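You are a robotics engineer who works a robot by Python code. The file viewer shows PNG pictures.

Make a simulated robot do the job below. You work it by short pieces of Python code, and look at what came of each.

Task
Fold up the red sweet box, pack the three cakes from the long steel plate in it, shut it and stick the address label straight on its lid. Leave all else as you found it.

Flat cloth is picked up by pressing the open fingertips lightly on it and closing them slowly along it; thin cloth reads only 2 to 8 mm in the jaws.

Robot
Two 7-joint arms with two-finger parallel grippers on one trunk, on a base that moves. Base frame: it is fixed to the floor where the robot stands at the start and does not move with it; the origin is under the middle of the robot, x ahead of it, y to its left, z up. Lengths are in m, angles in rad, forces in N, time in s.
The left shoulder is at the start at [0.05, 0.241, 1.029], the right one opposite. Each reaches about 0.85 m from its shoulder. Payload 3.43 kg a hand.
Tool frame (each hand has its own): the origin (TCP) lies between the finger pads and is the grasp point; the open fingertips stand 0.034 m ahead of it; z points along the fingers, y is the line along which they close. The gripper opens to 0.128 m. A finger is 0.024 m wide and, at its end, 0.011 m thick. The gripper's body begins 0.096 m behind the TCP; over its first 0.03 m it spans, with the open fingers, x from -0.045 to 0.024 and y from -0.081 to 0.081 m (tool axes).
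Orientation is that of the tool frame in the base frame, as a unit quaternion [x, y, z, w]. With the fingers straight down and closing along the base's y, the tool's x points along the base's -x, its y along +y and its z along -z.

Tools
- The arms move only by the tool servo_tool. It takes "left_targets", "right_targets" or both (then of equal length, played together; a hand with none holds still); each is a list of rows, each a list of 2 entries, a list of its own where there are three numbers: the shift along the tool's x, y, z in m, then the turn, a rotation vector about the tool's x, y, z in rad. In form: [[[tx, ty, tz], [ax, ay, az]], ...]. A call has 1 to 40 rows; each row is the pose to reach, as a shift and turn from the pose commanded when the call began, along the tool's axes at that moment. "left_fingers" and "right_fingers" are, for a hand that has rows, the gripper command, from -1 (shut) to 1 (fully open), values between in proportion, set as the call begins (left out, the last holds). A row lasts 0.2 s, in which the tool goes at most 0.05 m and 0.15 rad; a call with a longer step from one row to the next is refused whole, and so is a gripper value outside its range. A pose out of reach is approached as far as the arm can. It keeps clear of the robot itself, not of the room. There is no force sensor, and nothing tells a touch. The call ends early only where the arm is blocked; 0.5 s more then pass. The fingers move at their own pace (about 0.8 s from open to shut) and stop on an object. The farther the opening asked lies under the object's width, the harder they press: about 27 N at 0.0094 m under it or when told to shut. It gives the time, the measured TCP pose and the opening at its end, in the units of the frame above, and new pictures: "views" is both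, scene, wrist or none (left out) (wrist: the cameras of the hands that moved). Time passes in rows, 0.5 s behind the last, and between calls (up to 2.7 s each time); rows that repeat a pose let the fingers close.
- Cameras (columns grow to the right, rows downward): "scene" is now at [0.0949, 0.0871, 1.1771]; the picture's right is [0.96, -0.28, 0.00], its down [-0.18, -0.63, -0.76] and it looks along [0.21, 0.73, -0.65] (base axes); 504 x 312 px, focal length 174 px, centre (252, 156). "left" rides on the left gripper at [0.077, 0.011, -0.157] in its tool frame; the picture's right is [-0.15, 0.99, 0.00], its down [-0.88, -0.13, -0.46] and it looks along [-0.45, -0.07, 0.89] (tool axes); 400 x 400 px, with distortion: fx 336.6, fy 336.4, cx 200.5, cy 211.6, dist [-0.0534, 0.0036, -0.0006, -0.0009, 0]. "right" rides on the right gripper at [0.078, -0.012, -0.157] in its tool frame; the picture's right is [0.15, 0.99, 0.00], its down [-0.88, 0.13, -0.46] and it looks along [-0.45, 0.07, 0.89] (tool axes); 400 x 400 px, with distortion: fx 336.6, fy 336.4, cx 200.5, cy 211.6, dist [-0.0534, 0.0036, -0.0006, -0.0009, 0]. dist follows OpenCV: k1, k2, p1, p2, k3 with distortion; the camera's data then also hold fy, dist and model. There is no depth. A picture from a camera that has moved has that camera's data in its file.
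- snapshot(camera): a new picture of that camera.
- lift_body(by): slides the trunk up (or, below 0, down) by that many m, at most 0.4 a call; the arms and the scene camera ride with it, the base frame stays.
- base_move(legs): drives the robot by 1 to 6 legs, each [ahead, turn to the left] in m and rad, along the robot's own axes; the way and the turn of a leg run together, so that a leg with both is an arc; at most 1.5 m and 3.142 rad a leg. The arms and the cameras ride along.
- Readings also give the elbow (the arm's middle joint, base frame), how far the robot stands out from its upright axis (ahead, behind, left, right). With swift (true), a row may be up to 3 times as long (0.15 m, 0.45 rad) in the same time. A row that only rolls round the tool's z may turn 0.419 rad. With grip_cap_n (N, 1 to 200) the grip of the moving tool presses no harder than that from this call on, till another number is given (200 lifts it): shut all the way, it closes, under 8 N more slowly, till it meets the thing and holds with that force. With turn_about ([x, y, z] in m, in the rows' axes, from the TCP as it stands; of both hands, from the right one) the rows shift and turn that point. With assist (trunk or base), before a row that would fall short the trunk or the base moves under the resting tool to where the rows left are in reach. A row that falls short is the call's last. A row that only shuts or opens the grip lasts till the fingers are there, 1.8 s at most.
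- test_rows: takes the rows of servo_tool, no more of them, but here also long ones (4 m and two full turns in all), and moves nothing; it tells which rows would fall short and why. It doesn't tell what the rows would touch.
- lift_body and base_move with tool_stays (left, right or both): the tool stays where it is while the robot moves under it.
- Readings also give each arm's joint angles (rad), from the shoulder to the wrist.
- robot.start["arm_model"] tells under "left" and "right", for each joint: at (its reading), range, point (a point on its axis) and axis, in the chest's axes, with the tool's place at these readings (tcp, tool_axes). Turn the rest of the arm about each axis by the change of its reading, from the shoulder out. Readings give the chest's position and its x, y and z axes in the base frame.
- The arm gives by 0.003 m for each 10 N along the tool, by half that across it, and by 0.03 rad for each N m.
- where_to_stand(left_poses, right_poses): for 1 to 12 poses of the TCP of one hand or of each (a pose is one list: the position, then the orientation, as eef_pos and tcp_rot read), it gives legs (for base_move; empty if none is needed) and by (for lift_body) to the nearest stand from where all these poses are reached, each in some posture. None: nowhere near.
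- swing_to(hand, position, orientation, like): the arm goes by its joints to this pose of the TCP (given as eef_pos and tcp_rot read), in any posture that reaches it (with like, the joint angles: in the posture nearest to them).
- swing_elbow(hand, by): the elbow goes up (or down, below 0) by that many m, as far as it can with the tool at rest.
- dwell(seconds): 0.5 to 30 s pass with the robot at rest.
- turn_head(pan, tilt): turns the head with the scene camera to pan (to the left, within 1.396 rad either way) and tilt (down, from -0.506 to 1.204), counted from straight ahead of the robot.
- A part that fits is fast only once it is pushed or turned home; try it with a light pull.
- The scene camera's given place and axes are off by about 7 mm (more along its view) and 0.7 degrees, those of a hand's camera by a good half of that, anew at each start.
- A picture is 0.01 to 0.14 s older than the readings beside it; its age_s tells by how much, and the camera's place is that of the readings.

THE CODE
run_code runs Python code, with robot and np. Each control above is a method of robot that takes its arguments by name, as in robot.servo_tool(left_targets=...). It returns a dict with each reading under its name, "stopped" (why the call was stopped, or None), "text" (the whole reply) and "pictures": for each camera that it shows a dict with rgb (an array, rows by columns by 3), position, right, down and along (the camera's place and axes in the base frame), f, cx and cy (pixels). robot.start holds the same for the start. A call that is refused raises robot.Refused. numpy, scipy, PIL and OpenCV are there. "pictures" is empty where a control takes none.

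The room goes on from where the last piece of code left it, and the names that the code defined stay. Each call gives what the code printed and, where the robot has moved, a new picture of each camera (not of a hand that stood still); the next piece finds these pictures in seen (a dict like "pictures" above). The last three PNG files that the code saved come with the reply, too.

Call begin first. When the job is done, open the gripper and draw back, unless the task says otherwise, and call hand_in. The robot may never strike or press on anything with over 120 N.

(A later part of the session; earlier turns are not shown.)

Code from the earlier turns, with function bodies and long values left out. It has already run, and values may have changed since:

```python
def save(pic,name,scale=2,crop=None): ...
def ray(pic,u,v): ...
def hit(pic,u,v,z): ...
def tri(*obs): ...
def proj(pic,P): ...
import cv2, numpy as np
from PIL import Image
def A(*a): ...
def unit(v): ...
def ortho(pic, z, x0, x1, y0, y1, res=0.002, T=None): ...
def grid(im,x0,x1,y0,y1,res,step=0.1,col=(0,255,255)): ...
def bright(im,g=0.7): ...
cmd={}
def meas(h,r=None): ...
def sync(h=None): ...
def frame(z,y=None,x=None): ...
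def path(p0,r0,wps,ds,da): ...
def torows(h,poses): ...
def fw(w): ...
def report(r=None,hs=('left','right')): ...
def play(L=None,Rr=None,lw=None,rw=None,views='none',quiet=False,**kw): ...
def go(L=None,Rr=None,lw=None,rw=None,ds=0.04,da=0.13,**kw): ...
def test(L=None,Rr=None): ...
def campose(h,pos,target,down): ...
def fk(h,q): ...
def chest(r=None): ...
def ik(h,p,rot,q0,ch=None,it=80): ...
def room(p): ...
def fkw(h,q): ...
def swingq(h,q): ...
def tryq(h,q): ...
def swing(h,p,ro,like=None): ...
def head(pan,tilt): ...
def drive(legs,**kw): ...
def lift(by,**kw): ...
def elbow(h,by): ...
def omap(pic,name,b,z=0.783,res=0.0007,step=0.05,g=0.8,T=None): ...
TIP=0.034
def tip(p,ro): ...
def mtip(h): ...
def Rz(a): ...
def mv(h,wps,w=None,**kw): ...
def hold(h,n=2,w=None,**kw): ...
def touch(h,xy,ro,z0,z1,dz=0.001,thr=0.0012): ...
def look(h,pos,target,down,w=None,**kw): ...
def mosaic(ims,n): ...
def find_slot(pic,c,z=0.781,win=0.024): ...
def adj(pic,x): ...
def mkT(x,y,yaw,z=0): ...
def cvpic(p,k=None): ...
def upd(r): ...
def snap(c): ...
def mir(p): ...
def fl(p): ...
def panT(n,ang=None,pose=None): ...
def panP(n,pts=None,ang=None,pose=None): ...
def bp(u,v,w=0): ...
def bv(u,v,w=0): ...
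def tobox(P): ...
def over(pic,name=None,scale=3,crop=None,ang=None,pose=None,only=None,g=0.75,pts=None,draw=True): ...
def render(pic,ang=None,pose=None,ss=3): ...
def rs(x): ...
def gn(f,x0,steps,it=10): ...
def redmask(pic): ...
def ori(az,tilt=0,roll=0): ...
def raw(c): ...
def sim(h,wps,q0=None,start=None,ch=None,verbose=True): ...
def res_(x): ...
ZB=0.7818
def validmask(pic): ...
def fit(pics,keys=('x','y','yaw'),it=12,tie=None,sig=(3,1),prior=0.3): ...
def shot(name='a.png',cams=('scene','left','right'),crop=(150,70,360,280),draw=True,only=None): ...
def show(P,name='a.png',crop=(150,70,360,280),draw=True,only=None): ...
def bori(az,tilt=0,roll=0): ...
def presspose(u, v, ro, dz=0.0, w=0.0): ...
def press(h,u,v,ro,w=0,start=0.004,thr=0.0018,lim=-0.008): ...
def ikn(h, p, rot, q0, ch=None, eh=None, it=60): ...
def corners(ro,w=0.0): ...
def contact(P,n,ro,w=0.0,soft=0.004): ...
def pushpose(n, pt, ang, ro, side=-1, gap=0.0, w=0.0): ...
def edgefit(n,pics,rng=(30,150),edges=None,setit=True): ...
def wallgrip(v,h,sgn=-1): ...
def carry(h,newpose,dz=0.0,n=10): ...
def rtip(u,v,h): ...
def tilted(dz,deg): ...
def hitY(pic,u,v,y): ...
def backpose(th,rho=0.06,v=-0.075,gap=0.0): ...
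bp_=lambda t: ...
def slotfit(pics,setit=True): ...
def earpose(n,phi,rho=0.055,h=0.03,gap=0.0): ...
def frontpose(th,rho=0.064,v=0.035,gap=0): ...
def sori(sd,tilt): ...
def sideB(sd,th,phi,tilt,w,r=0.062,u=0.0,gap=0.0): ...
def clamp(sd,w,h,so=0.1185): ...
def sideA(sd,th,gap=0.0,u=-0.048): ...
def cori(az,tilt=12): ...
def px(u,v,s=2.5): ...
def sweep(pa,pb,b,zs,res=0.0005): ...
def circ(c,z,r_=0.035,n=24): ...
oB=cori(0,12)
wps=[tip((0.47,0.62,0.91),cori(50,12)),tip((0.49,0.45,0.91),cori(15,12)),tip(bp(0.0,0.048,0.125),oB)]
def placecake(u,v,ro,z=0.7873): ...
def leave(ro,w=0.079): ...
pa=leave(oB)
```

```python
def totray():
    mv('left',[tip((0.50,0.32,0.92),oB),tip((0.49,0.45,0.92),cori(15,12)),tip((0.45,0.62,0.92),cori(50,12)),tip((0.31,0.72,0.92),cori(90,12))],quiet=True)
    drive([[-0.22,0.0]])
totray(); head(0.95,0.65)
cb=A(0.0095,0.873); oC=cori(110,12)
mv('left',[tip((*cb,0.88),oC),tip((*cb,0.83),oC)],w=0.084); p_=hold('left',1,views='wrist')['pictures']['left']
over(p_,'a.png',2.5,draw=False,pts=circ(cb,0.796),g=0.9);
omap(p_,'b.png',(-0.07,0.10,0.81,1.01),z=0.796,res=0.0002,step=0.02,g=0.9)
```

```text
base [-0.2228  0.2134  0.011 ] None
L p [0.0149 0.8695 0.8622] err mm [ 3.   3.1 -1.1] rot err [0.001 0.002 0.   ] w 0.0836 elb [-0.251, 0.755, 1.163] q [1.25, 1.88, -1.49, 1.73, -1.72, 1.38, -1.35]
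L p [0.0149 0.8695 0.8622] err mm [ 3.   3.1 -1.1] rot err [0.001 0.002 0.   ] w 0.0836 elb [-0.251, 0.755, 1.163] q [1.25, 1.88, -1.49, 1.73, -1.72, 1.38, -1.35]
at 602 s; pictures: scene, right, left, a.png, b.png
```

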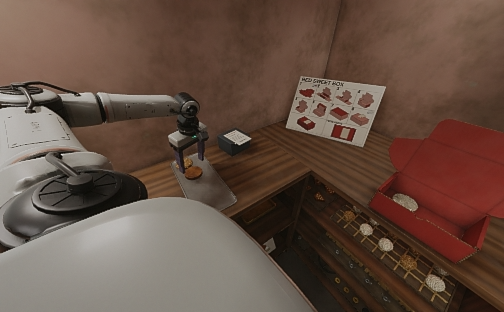

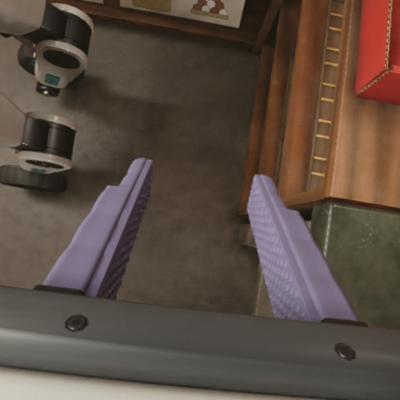

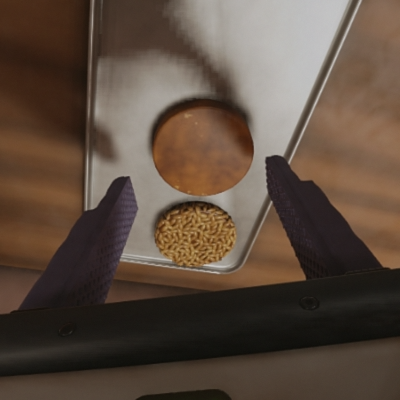

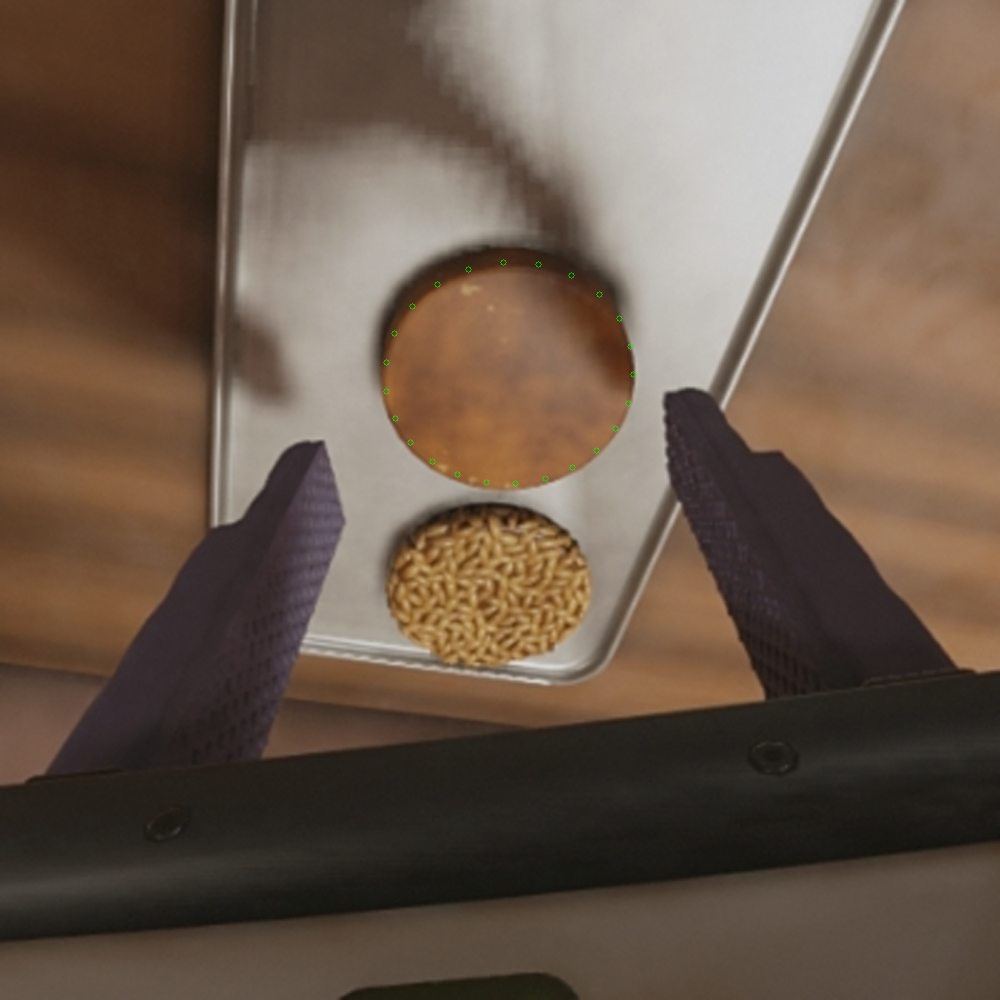

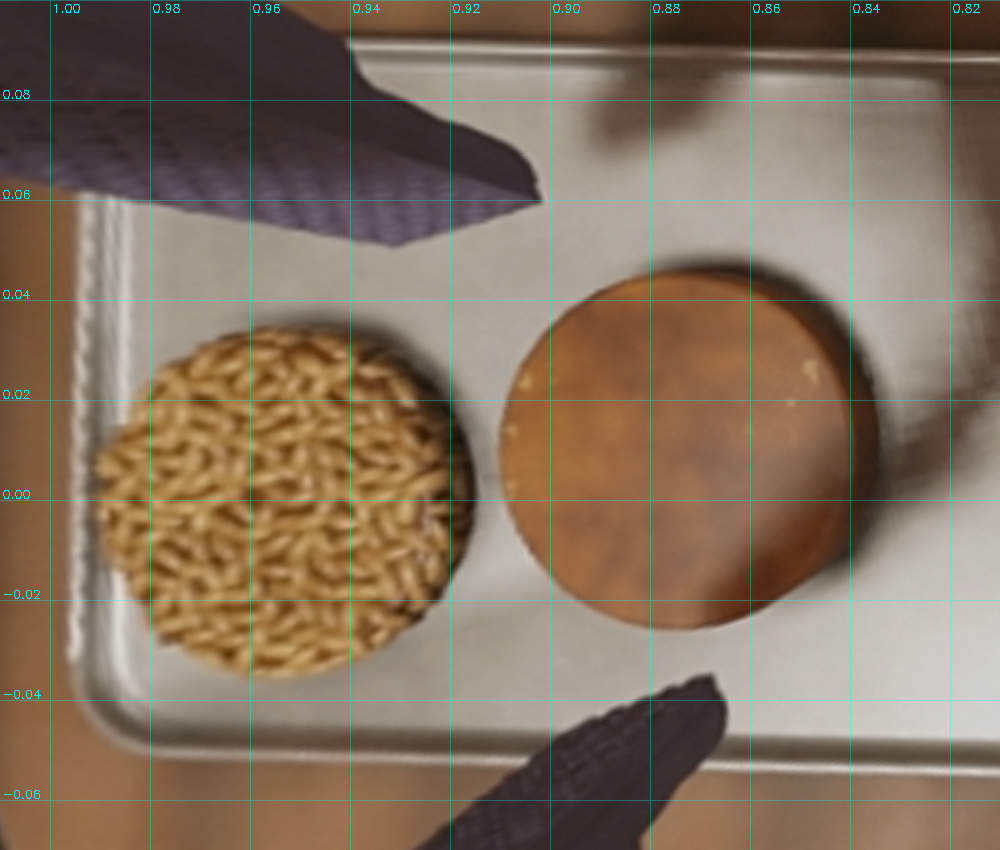

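```python
def ctip(h): return cmd[h][0]+cmd[h][1].apply([0,0,TIP])
def exact(h,p,ro,ds=0.015,it=2,tol=0.0007,zfix=True):
    p=np.array(p,float); off=ctip(h)-mtip(h); off=np.clip(off,-0.004,0.004)
    mv(h,tip(p+off*0.5,ro),ds=ds,quiet=True)
    for i in range(it):
        e=p-mtip(h)
        if not zfix: e[2]=0
        if np.abs(e).max()<tol: break
        mv(h,tip(ctip(h)+e,ro),quiet=True)
    print('exact',h,'err mm',((mtip(h)-p)*1000).round(1))
def grabcake(c,ro,z=0.786):
    exact('left',(*c,0.803),ro)
    p=ctip('left'); mv('left',tip(p+A(0,0,z-0.803),ro),ds=0.007,quiet=True); hold('left',1,quiet=True); print(mtip('left'))
    hold('left',1,w=0.0,grip_cap_n=6,quiet=True); r=hold('left',2,views='wrist'); return r['pictures']['left']
cb=A(0.0097,0.8735)
pa=grabcake(cb,oC); save(pa,'a.png',2)
```

```text
exact left err mm [-0.1 -0.2 -0.3]
[0.0105 0.8724 0.787 ]
L p [0.0128 0.8655 0.8202] err mm [ 2.5  1.4 -0. ] rot err [ 0.003  0.    -0.   ] w 0.0712 elb [-0.245, 0.758, 1.157] q [1.27, 1.86, -1.65, 1.72, -1.76, 1.25, -1.3]
at 606 s; pictures: scene, left, a.png
```

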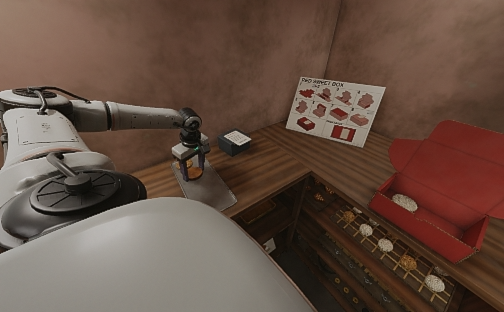

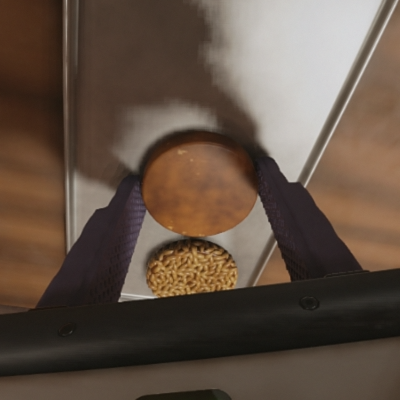

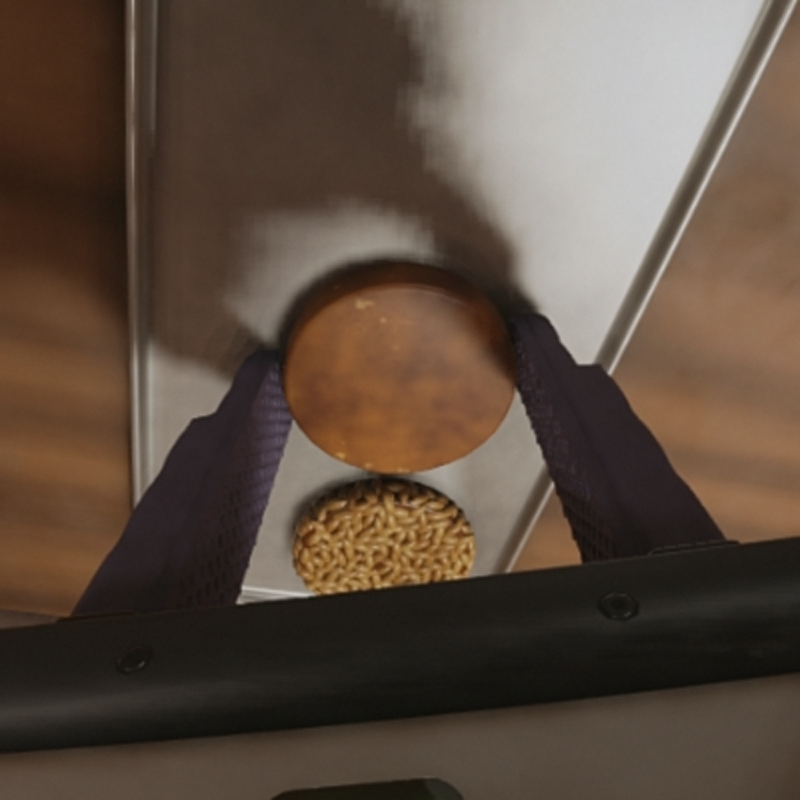

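```python
def liftcake(ro):
    p=ctip('left'); mv('left',tip(p+A(0,-0.001,0.015),ro),ds=0.007,quiet=True)
    mv('left',[tip(p+A(0,-0.01,0.045),ro)],ds=0.015,quiet=True)
    mv('left',[tip((0.04,0.78,0.88),cori(95,12)),tip((0.08,0.71,0.91),cori(90,12))],ds=0.03,quiet=True)
    r=hold('left',1,views='wrist'); assert r['left_grip_width']>0.065; return r['pictures']['left']
def tobox_(v):
    drive([[0.22,0.0]]); head(0.0,0.8)
    mv('left',[tip((0.47,0.62,0.91),cori(50,12)),tip((0.49,0.45,0.91),cori(15,12)),tip(bp(-0.01,0.09,0.125),oB),tip(bp(0.0,v,0.125),oB)],ds=0.035,da=0.11)
pa=liftcake(oC); tobox_(-0.046)
P=shot('a.png',cams=('scene','left'),crop=(130,40,380,290))
```

```text
L p [0.083  0.7044 0.9412] err mm [ 3.   1.5 -2.1] rot err [ 0.004  0.003 -0.001] w 0.0712 elb [-0.197, 0.765, 1.144] q [1.3, 1.69, -1.18, 2.13, -1.67, 1.75, -1.16]
base [0.0028 0.2145 0.012 ] None
L p [0.5172 0.2027 0.943 ] err mm [ 1.  -1.8  2.9] rot err [-0.006 -0.005 -0.003] w 0.0712 elb [0.357, 0.48, 1.114] q [1.49, 0.12, -1.34, 1.42, -1.89, 1.71, -1.92]
at 620 s; pictures: scene, right, left, a.png
```

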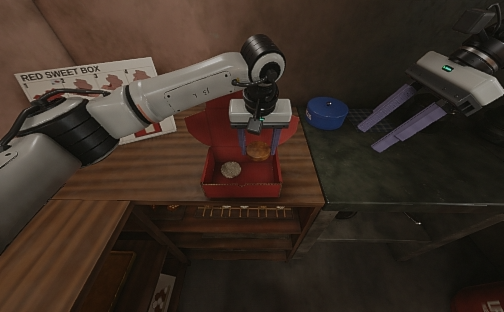

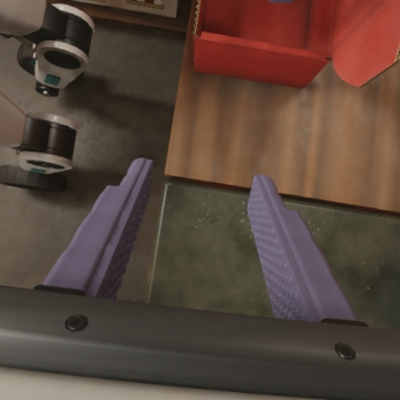

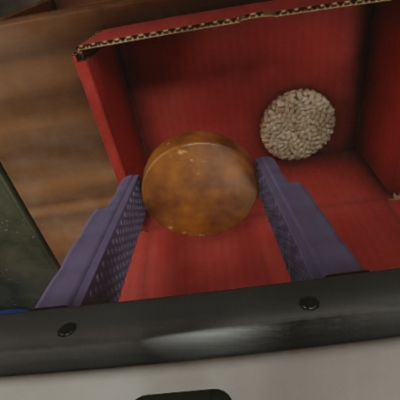

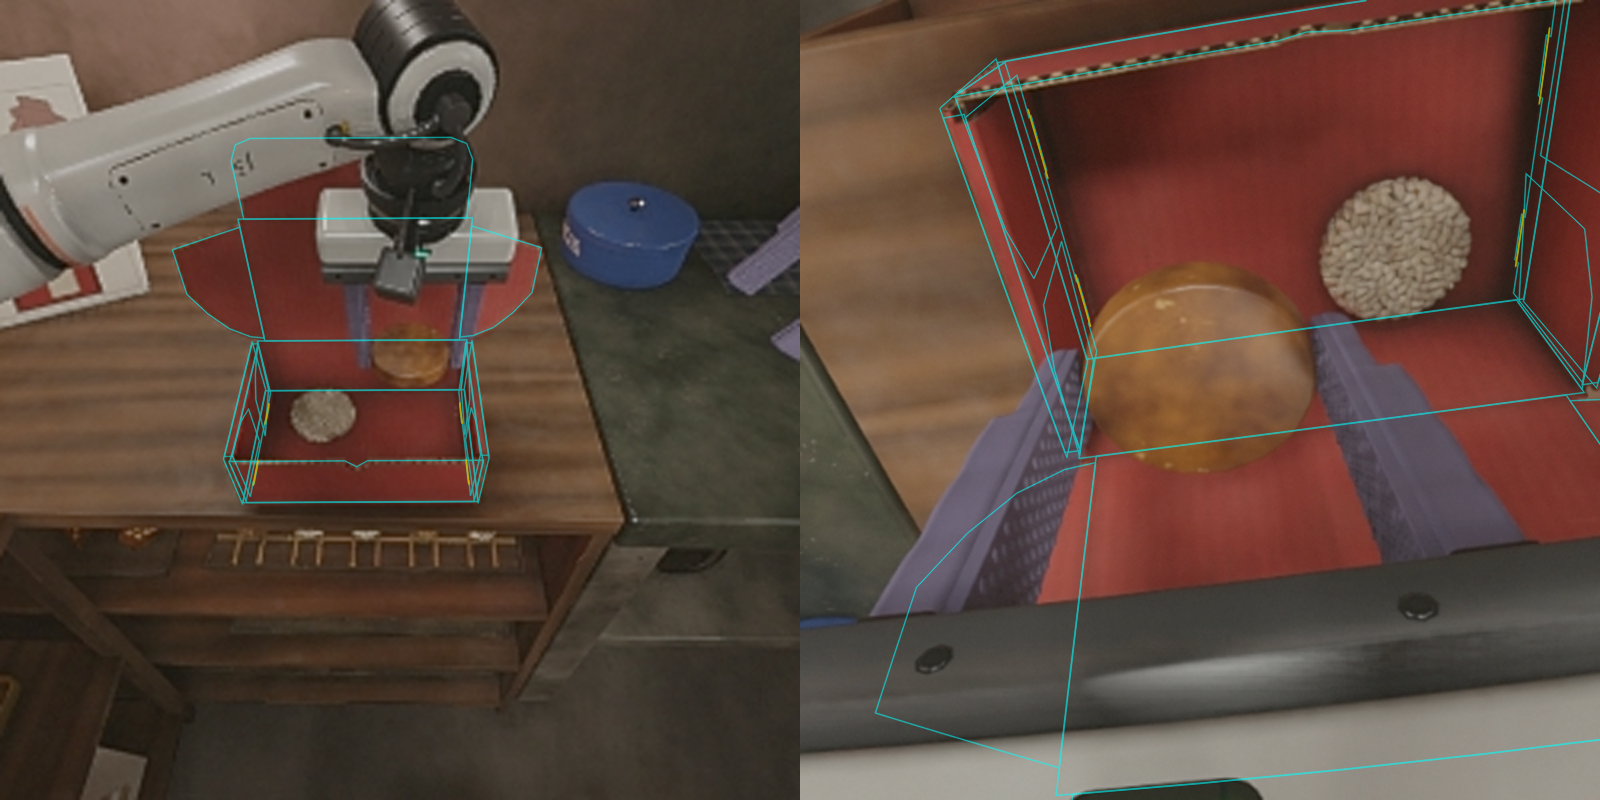

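```python
def placecake(u,v,ro,z=0.7873):
    c=bp(u,v)[:2]
    exact('left',(c[0]-0.008,c[1],0.875),ro,ds=0.025,it=1)
    mv('left',tip(ctip('left')+A(0.005,0,-0.05),ro),ds=0.025,quiet=True)
    exact('left',(*c,0.802),ro)
    mv('left',tip(ctip('left')+A(0,0,z-mtip('left')[2]),ro),ds=0.005,quiet=True); r=hold('left',1,views='wrist'); print(tobox(mtip('left')),mtip('left'))
    return r['pictures']['left']
pa=placecake(0.031,-0.046,oB,0.788)
pb=leave(oB)
Image.fromarray(np.hstack([over(pa,None,2),over(pb,None,2,pts=circ(bp(0.031,-0.046)[:2],0.797))])).save('a.png')
```

```text
exact left err mm [ 1.4  0.  -0.6]
exact left err mm [-0.2  0.6  1.3]
L p [0.5484 0.2036 0.8213] err mm [-0.1 -2.4  3.1] rot err [-0.006 -0.005 -0.003] w 0.0712 elb [0.35, 0.468, 1.057] q [1.31, 0.09, -1.45, 1.23, -2.04, 1.48, -2.02]
[ 0.0324 -0.0472  0.0063] [0.5557 0.2034 0.7881]
L p [0.5479 0.2045 0.8203] err mm [-0.6 -1.5  2.1] rot err [-0.006 -0.005 -0.001] w 0.0798 elb [0.346, 0.467, 1.055] q [1.31, 0.09, -1.45, 1.23, -2.04, 1.48, -2.02]
L p [0.5372 0.205  0.9309] err mm [-1.3 -1.1  2.7] rot err [-0.004 -0.005 -0.001] w 0.0798 elb [0.357, 0.476, 1.11] q [1.48, 0.1, -1.36, 1.32, -1.9, 1.66, -1.98]
at 629 s; pictures: scene, left, a.png
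```

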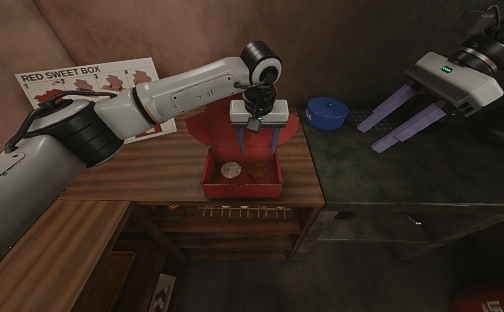

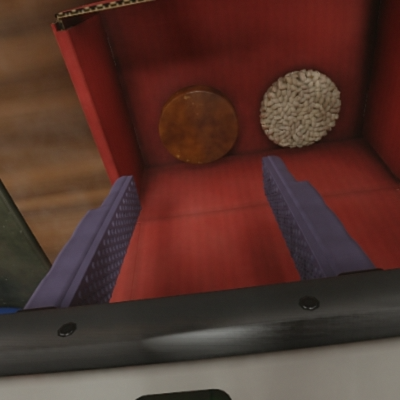

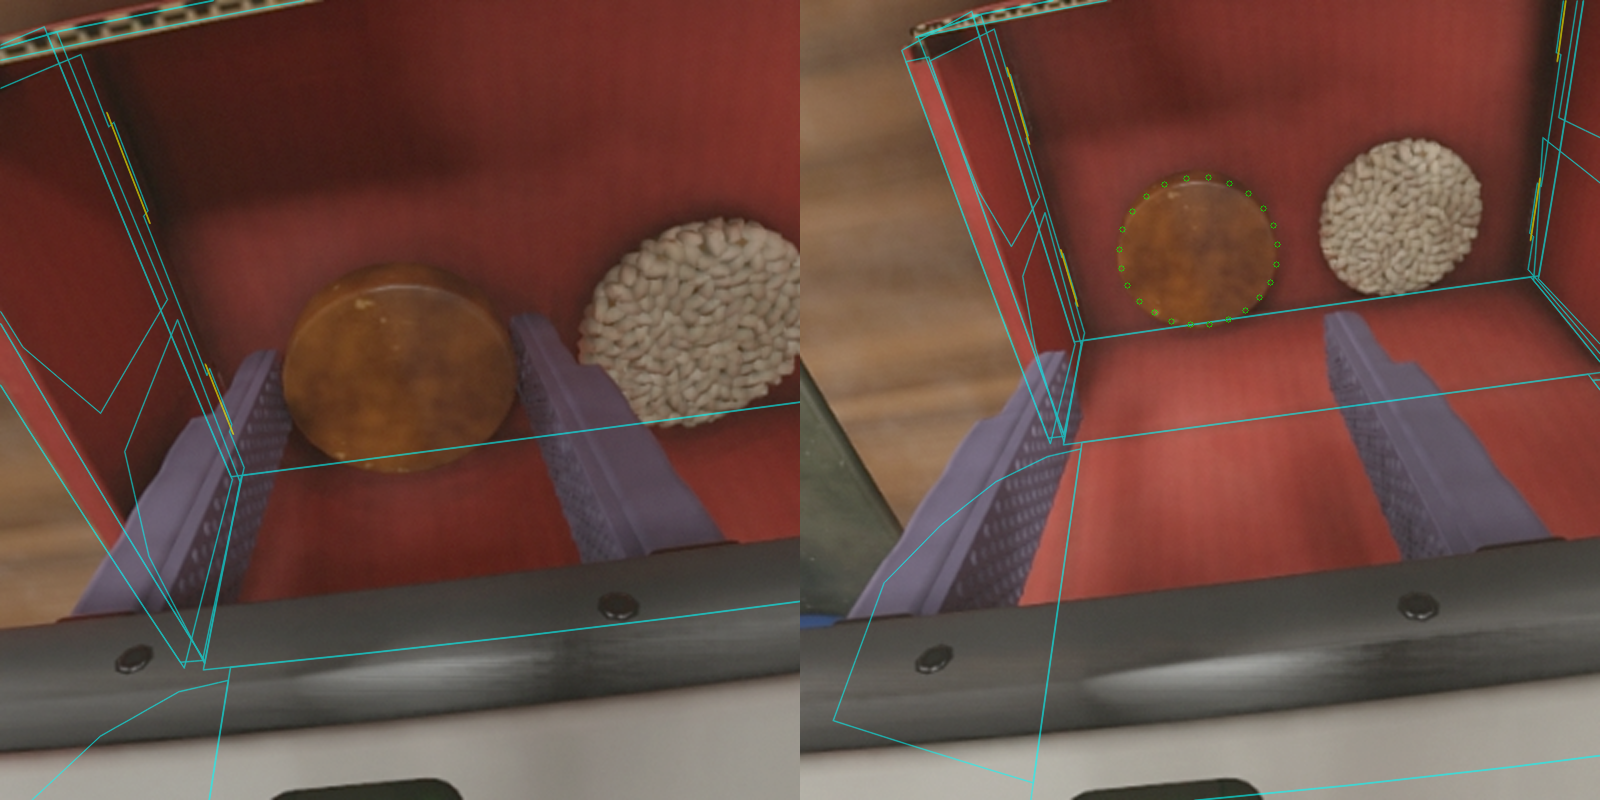

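```python
totray(); head(0.95,0.65)
cg=A(0.0005,0.953); oC=cori(90,12)
mv('left',[tip((0.01,0.90,0.88),oC)],w=0.078,quiet=True); exact('left',(*cg,0.815),oC,ds=0.03); p_=hold('left',1,views='wrist')['pictures']['left']
over(p_,'a.png',2.5,draw=False,pts=circ(cg,0.796)+[(-0.053,y,0.79) for y in np.arange(0.85,0.99,0.01)],g=0.9);
omap(p_,'b.png',(-0.07,0.10,0.85,1.03),z=0.796,res=0.0002,step=0.02,g=0.9)
```

```text
base [-0.2257  0.2099  0.009 ] None
exact left err mm [-0.5 -1.2 -0.1]
L p [-0.      0.9447  0.8483] err mm [-0.3 -2.   0.7] rot err [-0.001 -0.002  0.006] w 0.0795 elb [-0.251, 0.754, 1.162] q [1.18, 1.89, -1.51, 1.47, -1.62, 1.19, -1.94]
at 644 s; pictures: scene, right, left, a.png, b.png
```

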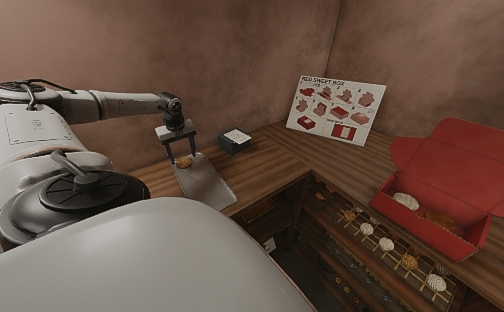

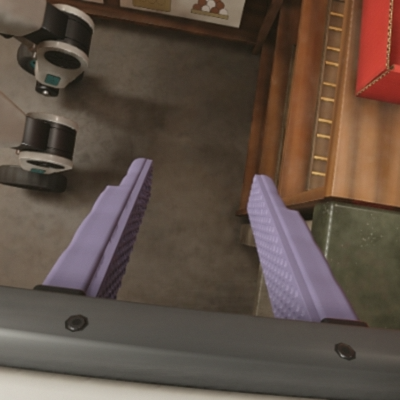

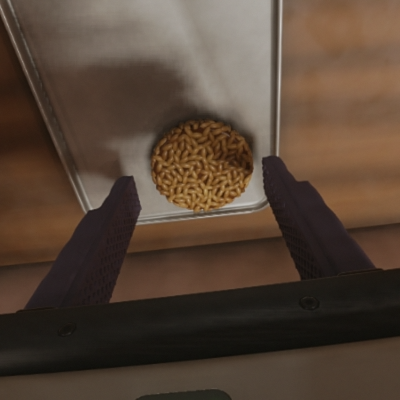

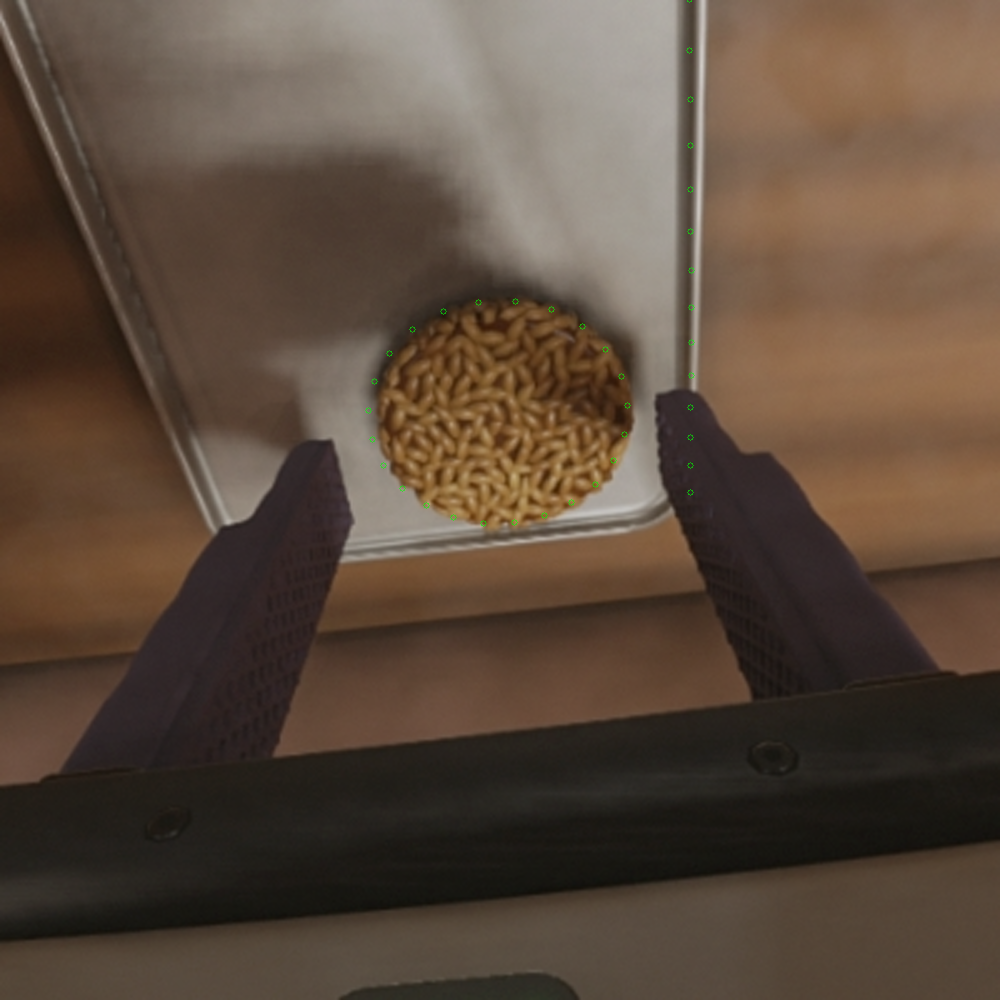

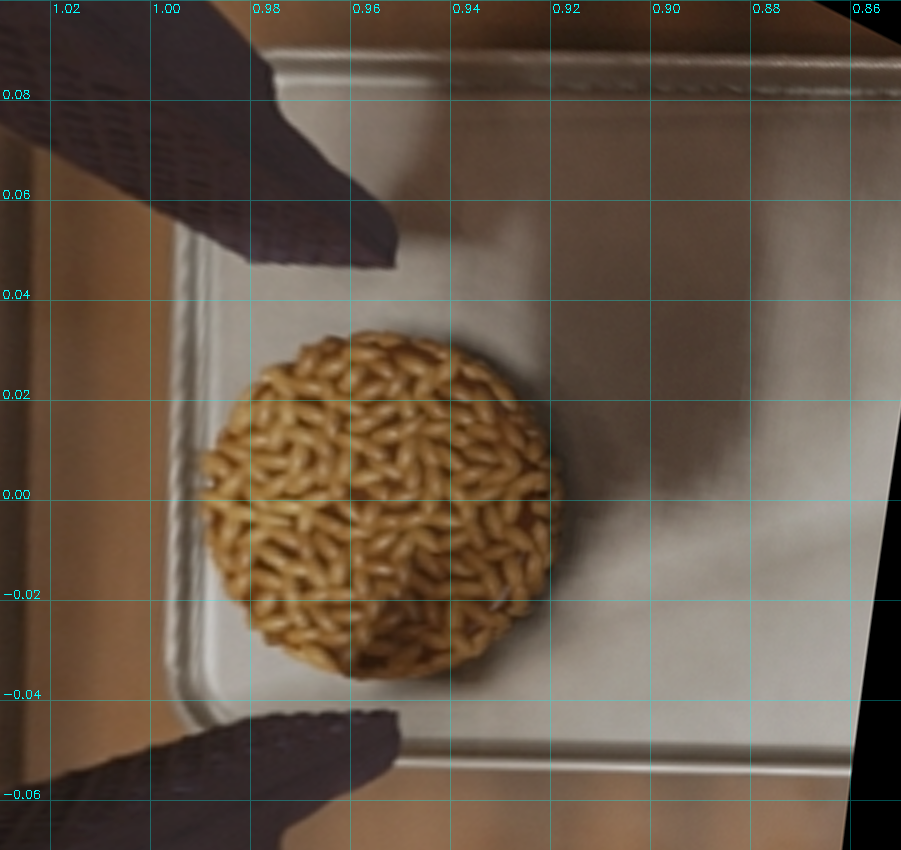

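```python
cg=A(0.0008,0.9535)
exact('left',(*cg,0.800),oC); pa=hold('left',1,views='wrist',quiet=True)['pictures']['left']
mv('left',tip(ctip('left')+A(0,0,0.7868-mtip('left')[2]),oC),ds=0.004,quiet=True); pb=hold('left',1,views='wrist')['pictures']['left']; print(mtip('left'))
Image.fromarray(np.hstack([over(p,None,3,(100,80,330,280),draw=False) for p in (pa,pb)])).save('a.png')
```

```text
exact left err mm [ 0.5 -0.5  2.2]
L p [0.0009 0.9477 0.8196] err mm [ 0.6 -0.   1.4] rot err [ 0.001 -0.001  0.006] w 0.0776 elb [-0.243, 0.752, 1.157] q [1.16, 1.85, -1.58, 1.44, -1.6, 1.1, -1.94]
[0.0009 0.9548 0.7864]
at 648 s; pictures: scene, left, a.png
```

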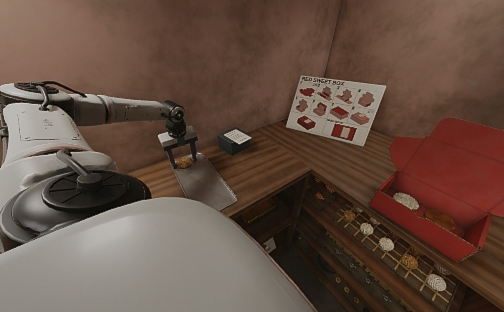

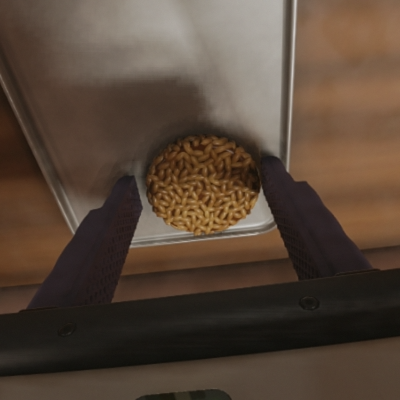

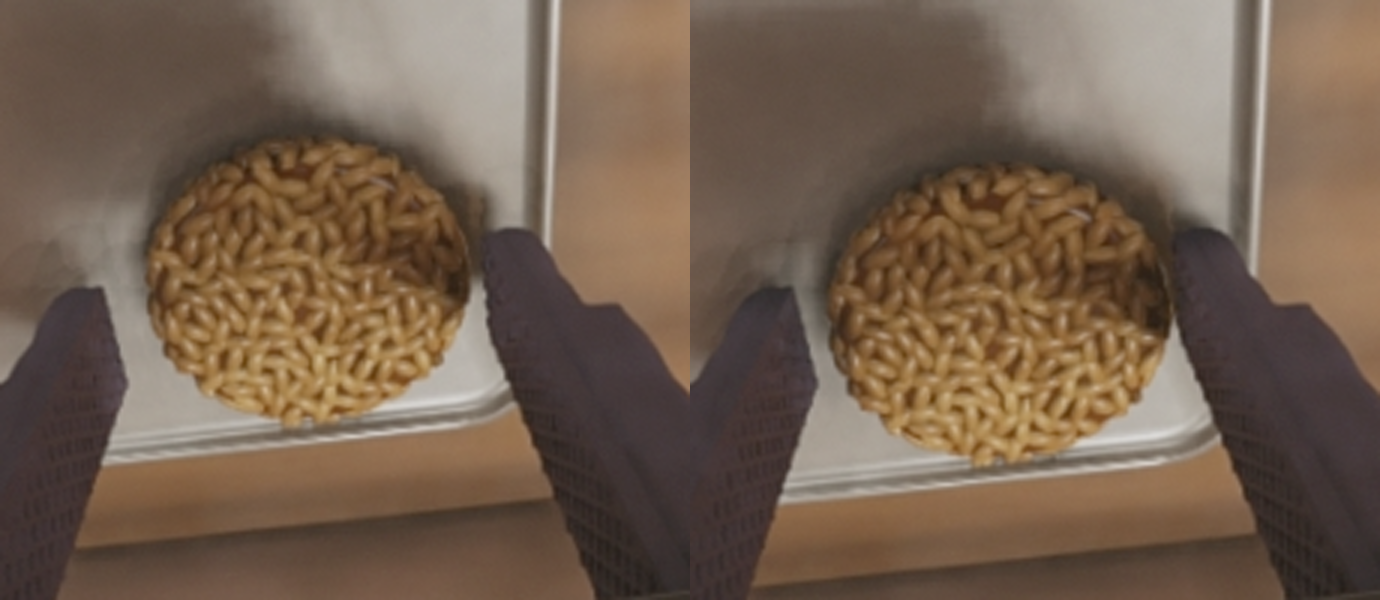

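```python
hold('left',1,w=0.0,grip_cap_n=6,quiet=True); r=hold('left',2,views='wrist'); pa=r['pictures']['left']
assert r['left_grip_width']>0.065
pb=liftcake(oC)
save(np.hstack([pa['rgb'],pb['rgb']]),'a.png',1.6)
```

```text
L p [0.0008 0.9474 0.8196] err mm [ 0.6 -0.3  1.4] rot err [ 0.002 -0.002  0.   ] w 0.0713 elb [-0.241, 0.756, 1.161] q [1.16, 1.85, -1.57, 1.44, -1.6, 1.1, -1.94]
L p [0.0808 0.7035 0.9437] err mm [0.8 0.5 0.4] rot err [0.001 0.003 0.008] w 0.0712 elb [-0.199, 0.764, 1.147] q [1.25, 1.7, -1.14, 2.14, -1.66, 1.74, -1.15]
at 654 s; pictures: scene, left, a.png
```

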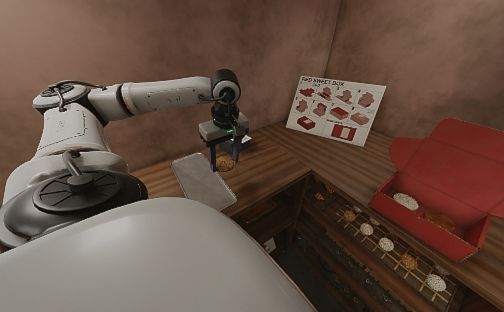

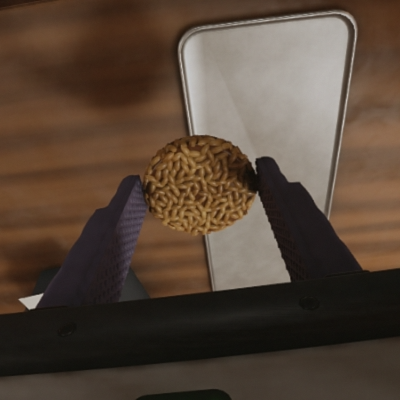

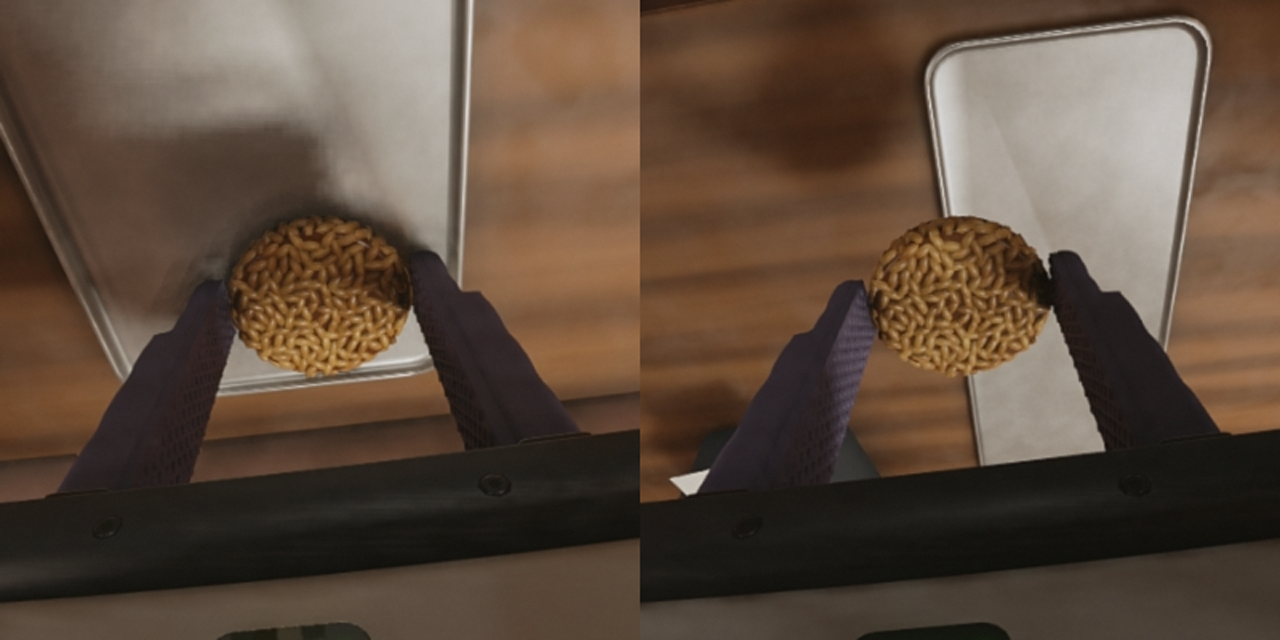

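```python
tobox_(0.0)
c=bp(-0.028,0)[:2]
exact('left',(c[0]+0.006,c[1],0.875),oB,ds=0.025,it=1)
exact('left',(c[0]+0.001,c[1],0.812),oB,ds=0.02)
pa=hold('left',1,views='wrist')['pictures']['left']
over(pa,'a.png',2.5,pts=circ(bp(0.031,-0.046)[:2],0.797)+circ(bp(0.030,0.045)[:2],0.797)+circ(mtip('left')[:2],0.812+0.0096));
```

```text
base [-0.013   0.2122  0.006 ] None
L p [0.5139 0.2508 0.9416] err mm [-2.2  0.3  1.5] rot err [-0.003  0.    -0.003] w 0.0712 elb [0.346, 0.516, 1.099] q [1.44, 0.25, -1.28, 1.51, -1.92, 1.74, -1.98]
exact left err mm [0.7 1.7 1.5]
exact left err mm [-1.1  0.1 -2.7]
L p [0.488  0.2506 0.8425] err mm [-1.5  0.7 -0.6] rot err [-0.003  0.    -0.003] w 0.0712 elb [0.333, 0.534, 1.055] q [1.28, 0.3, -1.4, 1.61, -2.05, 1.59, -1.89]
at 666 s; pictures: scene, right, left, a.png
```

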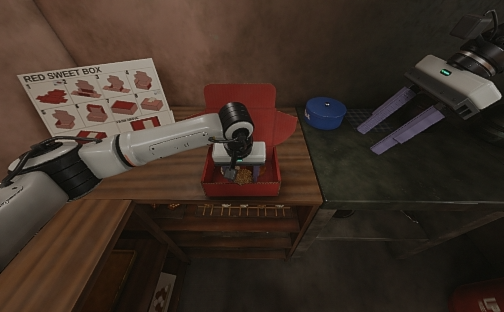

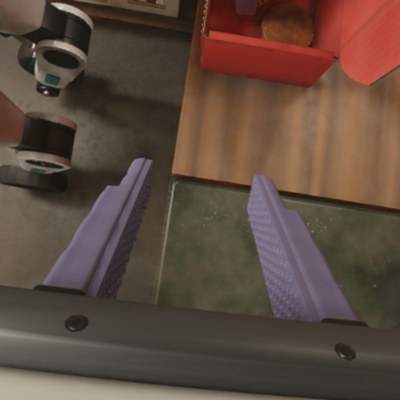

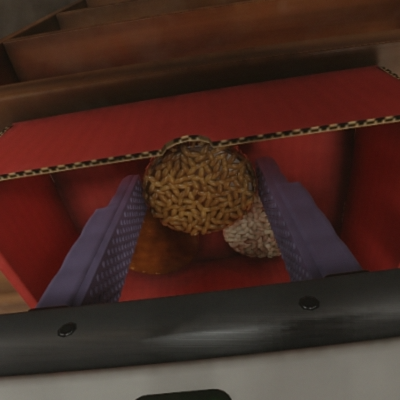

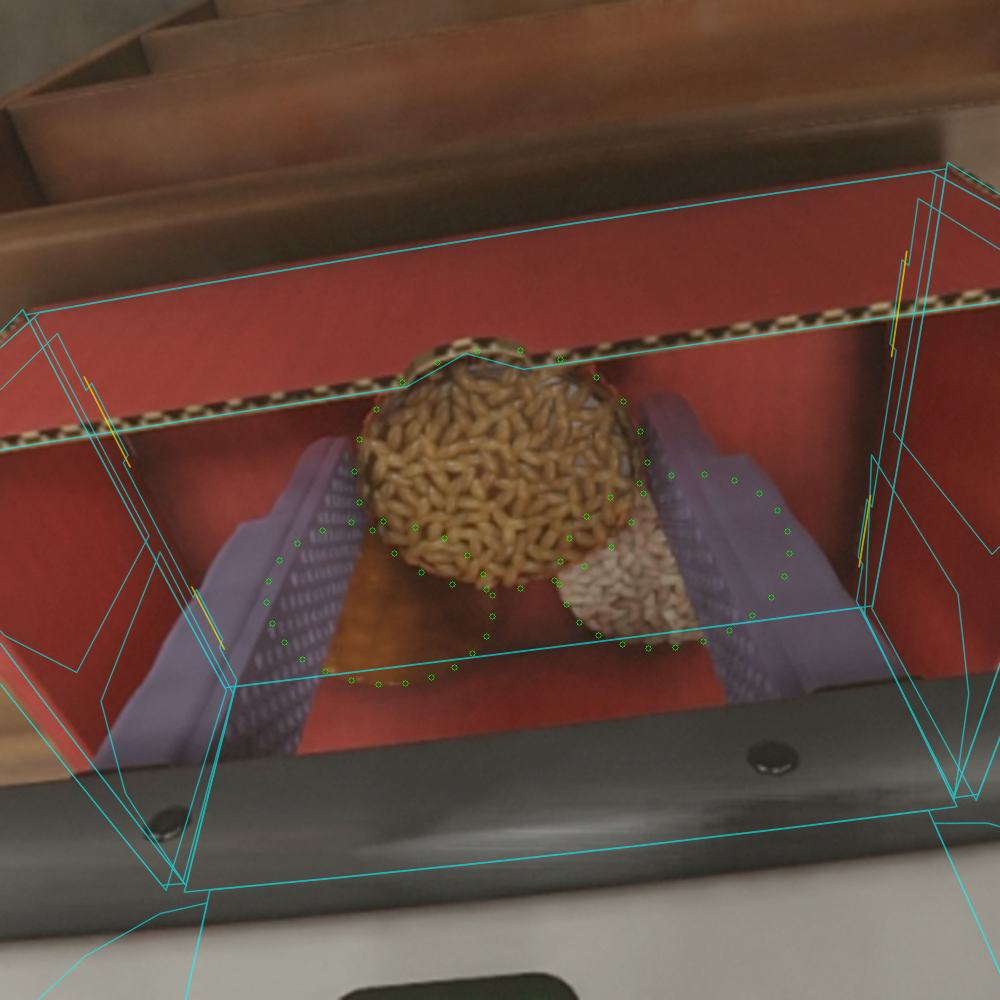

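```python
mv('left',tip(ctip('left')+A(0,0,0.7878-mtip('left')[2]),oB),ds=0.005,quiet=True); hold('left',1); print(tobox(mtip('left')),mtip('left'))
pb=leave(oB,0.08)
mv('left',tip(bp(0.03,0,0.15),cori(0,8)),quiet=True); pb=hold('left',1,views='wrist',grip_cap_n=200)['pictures']['left']
over(pb,'a.png',2.5,draw=False);
Image.fromarray(grid(bright(ortho(pb,0.797,-0.1,0.1,-0.14,0.14,res=0.0003,T=panT('base')@np.array([[1,0,0,0],[0,1,0,0],[0,0,1,-ZB],[0,0,0,1.]])),0.7),-0.1,0.1,-0.14,0.14,0.0003,0.02)).save('b.png')
```

```text
L p [0.4881 0.2502 0.8212] err mm [-1.4  0.3 -0.5] rot err [-0.003  0.    -0.003] w 0.0712 elb [0.327, 0.531, 1.042] q [1.24, 0.3, -1.43, 1.59, -2.08, 1.55, -1.89]
[-0.028  -0.0004  0.0061] [0.4952 0.2501 0.7879]
L p [0.4881 0.2502 0.8211] err mm [-1.4  0.3 -0.6] rot err [-0.003  0.    -0.003] w 0.0802 elb [0.327, 0.532, 1.043] q [1.24, 0.3, -1.43, 1.59, -2.08, 1.55, -1.89]
L p [0.487  0.2504 0.9317] err mm [-2.5  0.5 -0. ] rot err [-0.003  0.    -0.003] w 0.0802 elb [0.341, 0.525, 1.095] q [1.4, 0.29, -1.29, 1.63, -1.92, 1.74, -1.89]
L p [0.5458 0.2505 0.9655] err mm [-2.7 -0.1  0. ] rot err [-0.001 -0.002 -0.004] w 0.0802 elb [0.348, 0.489, 1.125] q [1.51, 0.17, -1.27, 1.25, -1.85, 1.75, -2.13]
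at 673 s; pictures: scene, left, a.png, b.png
```

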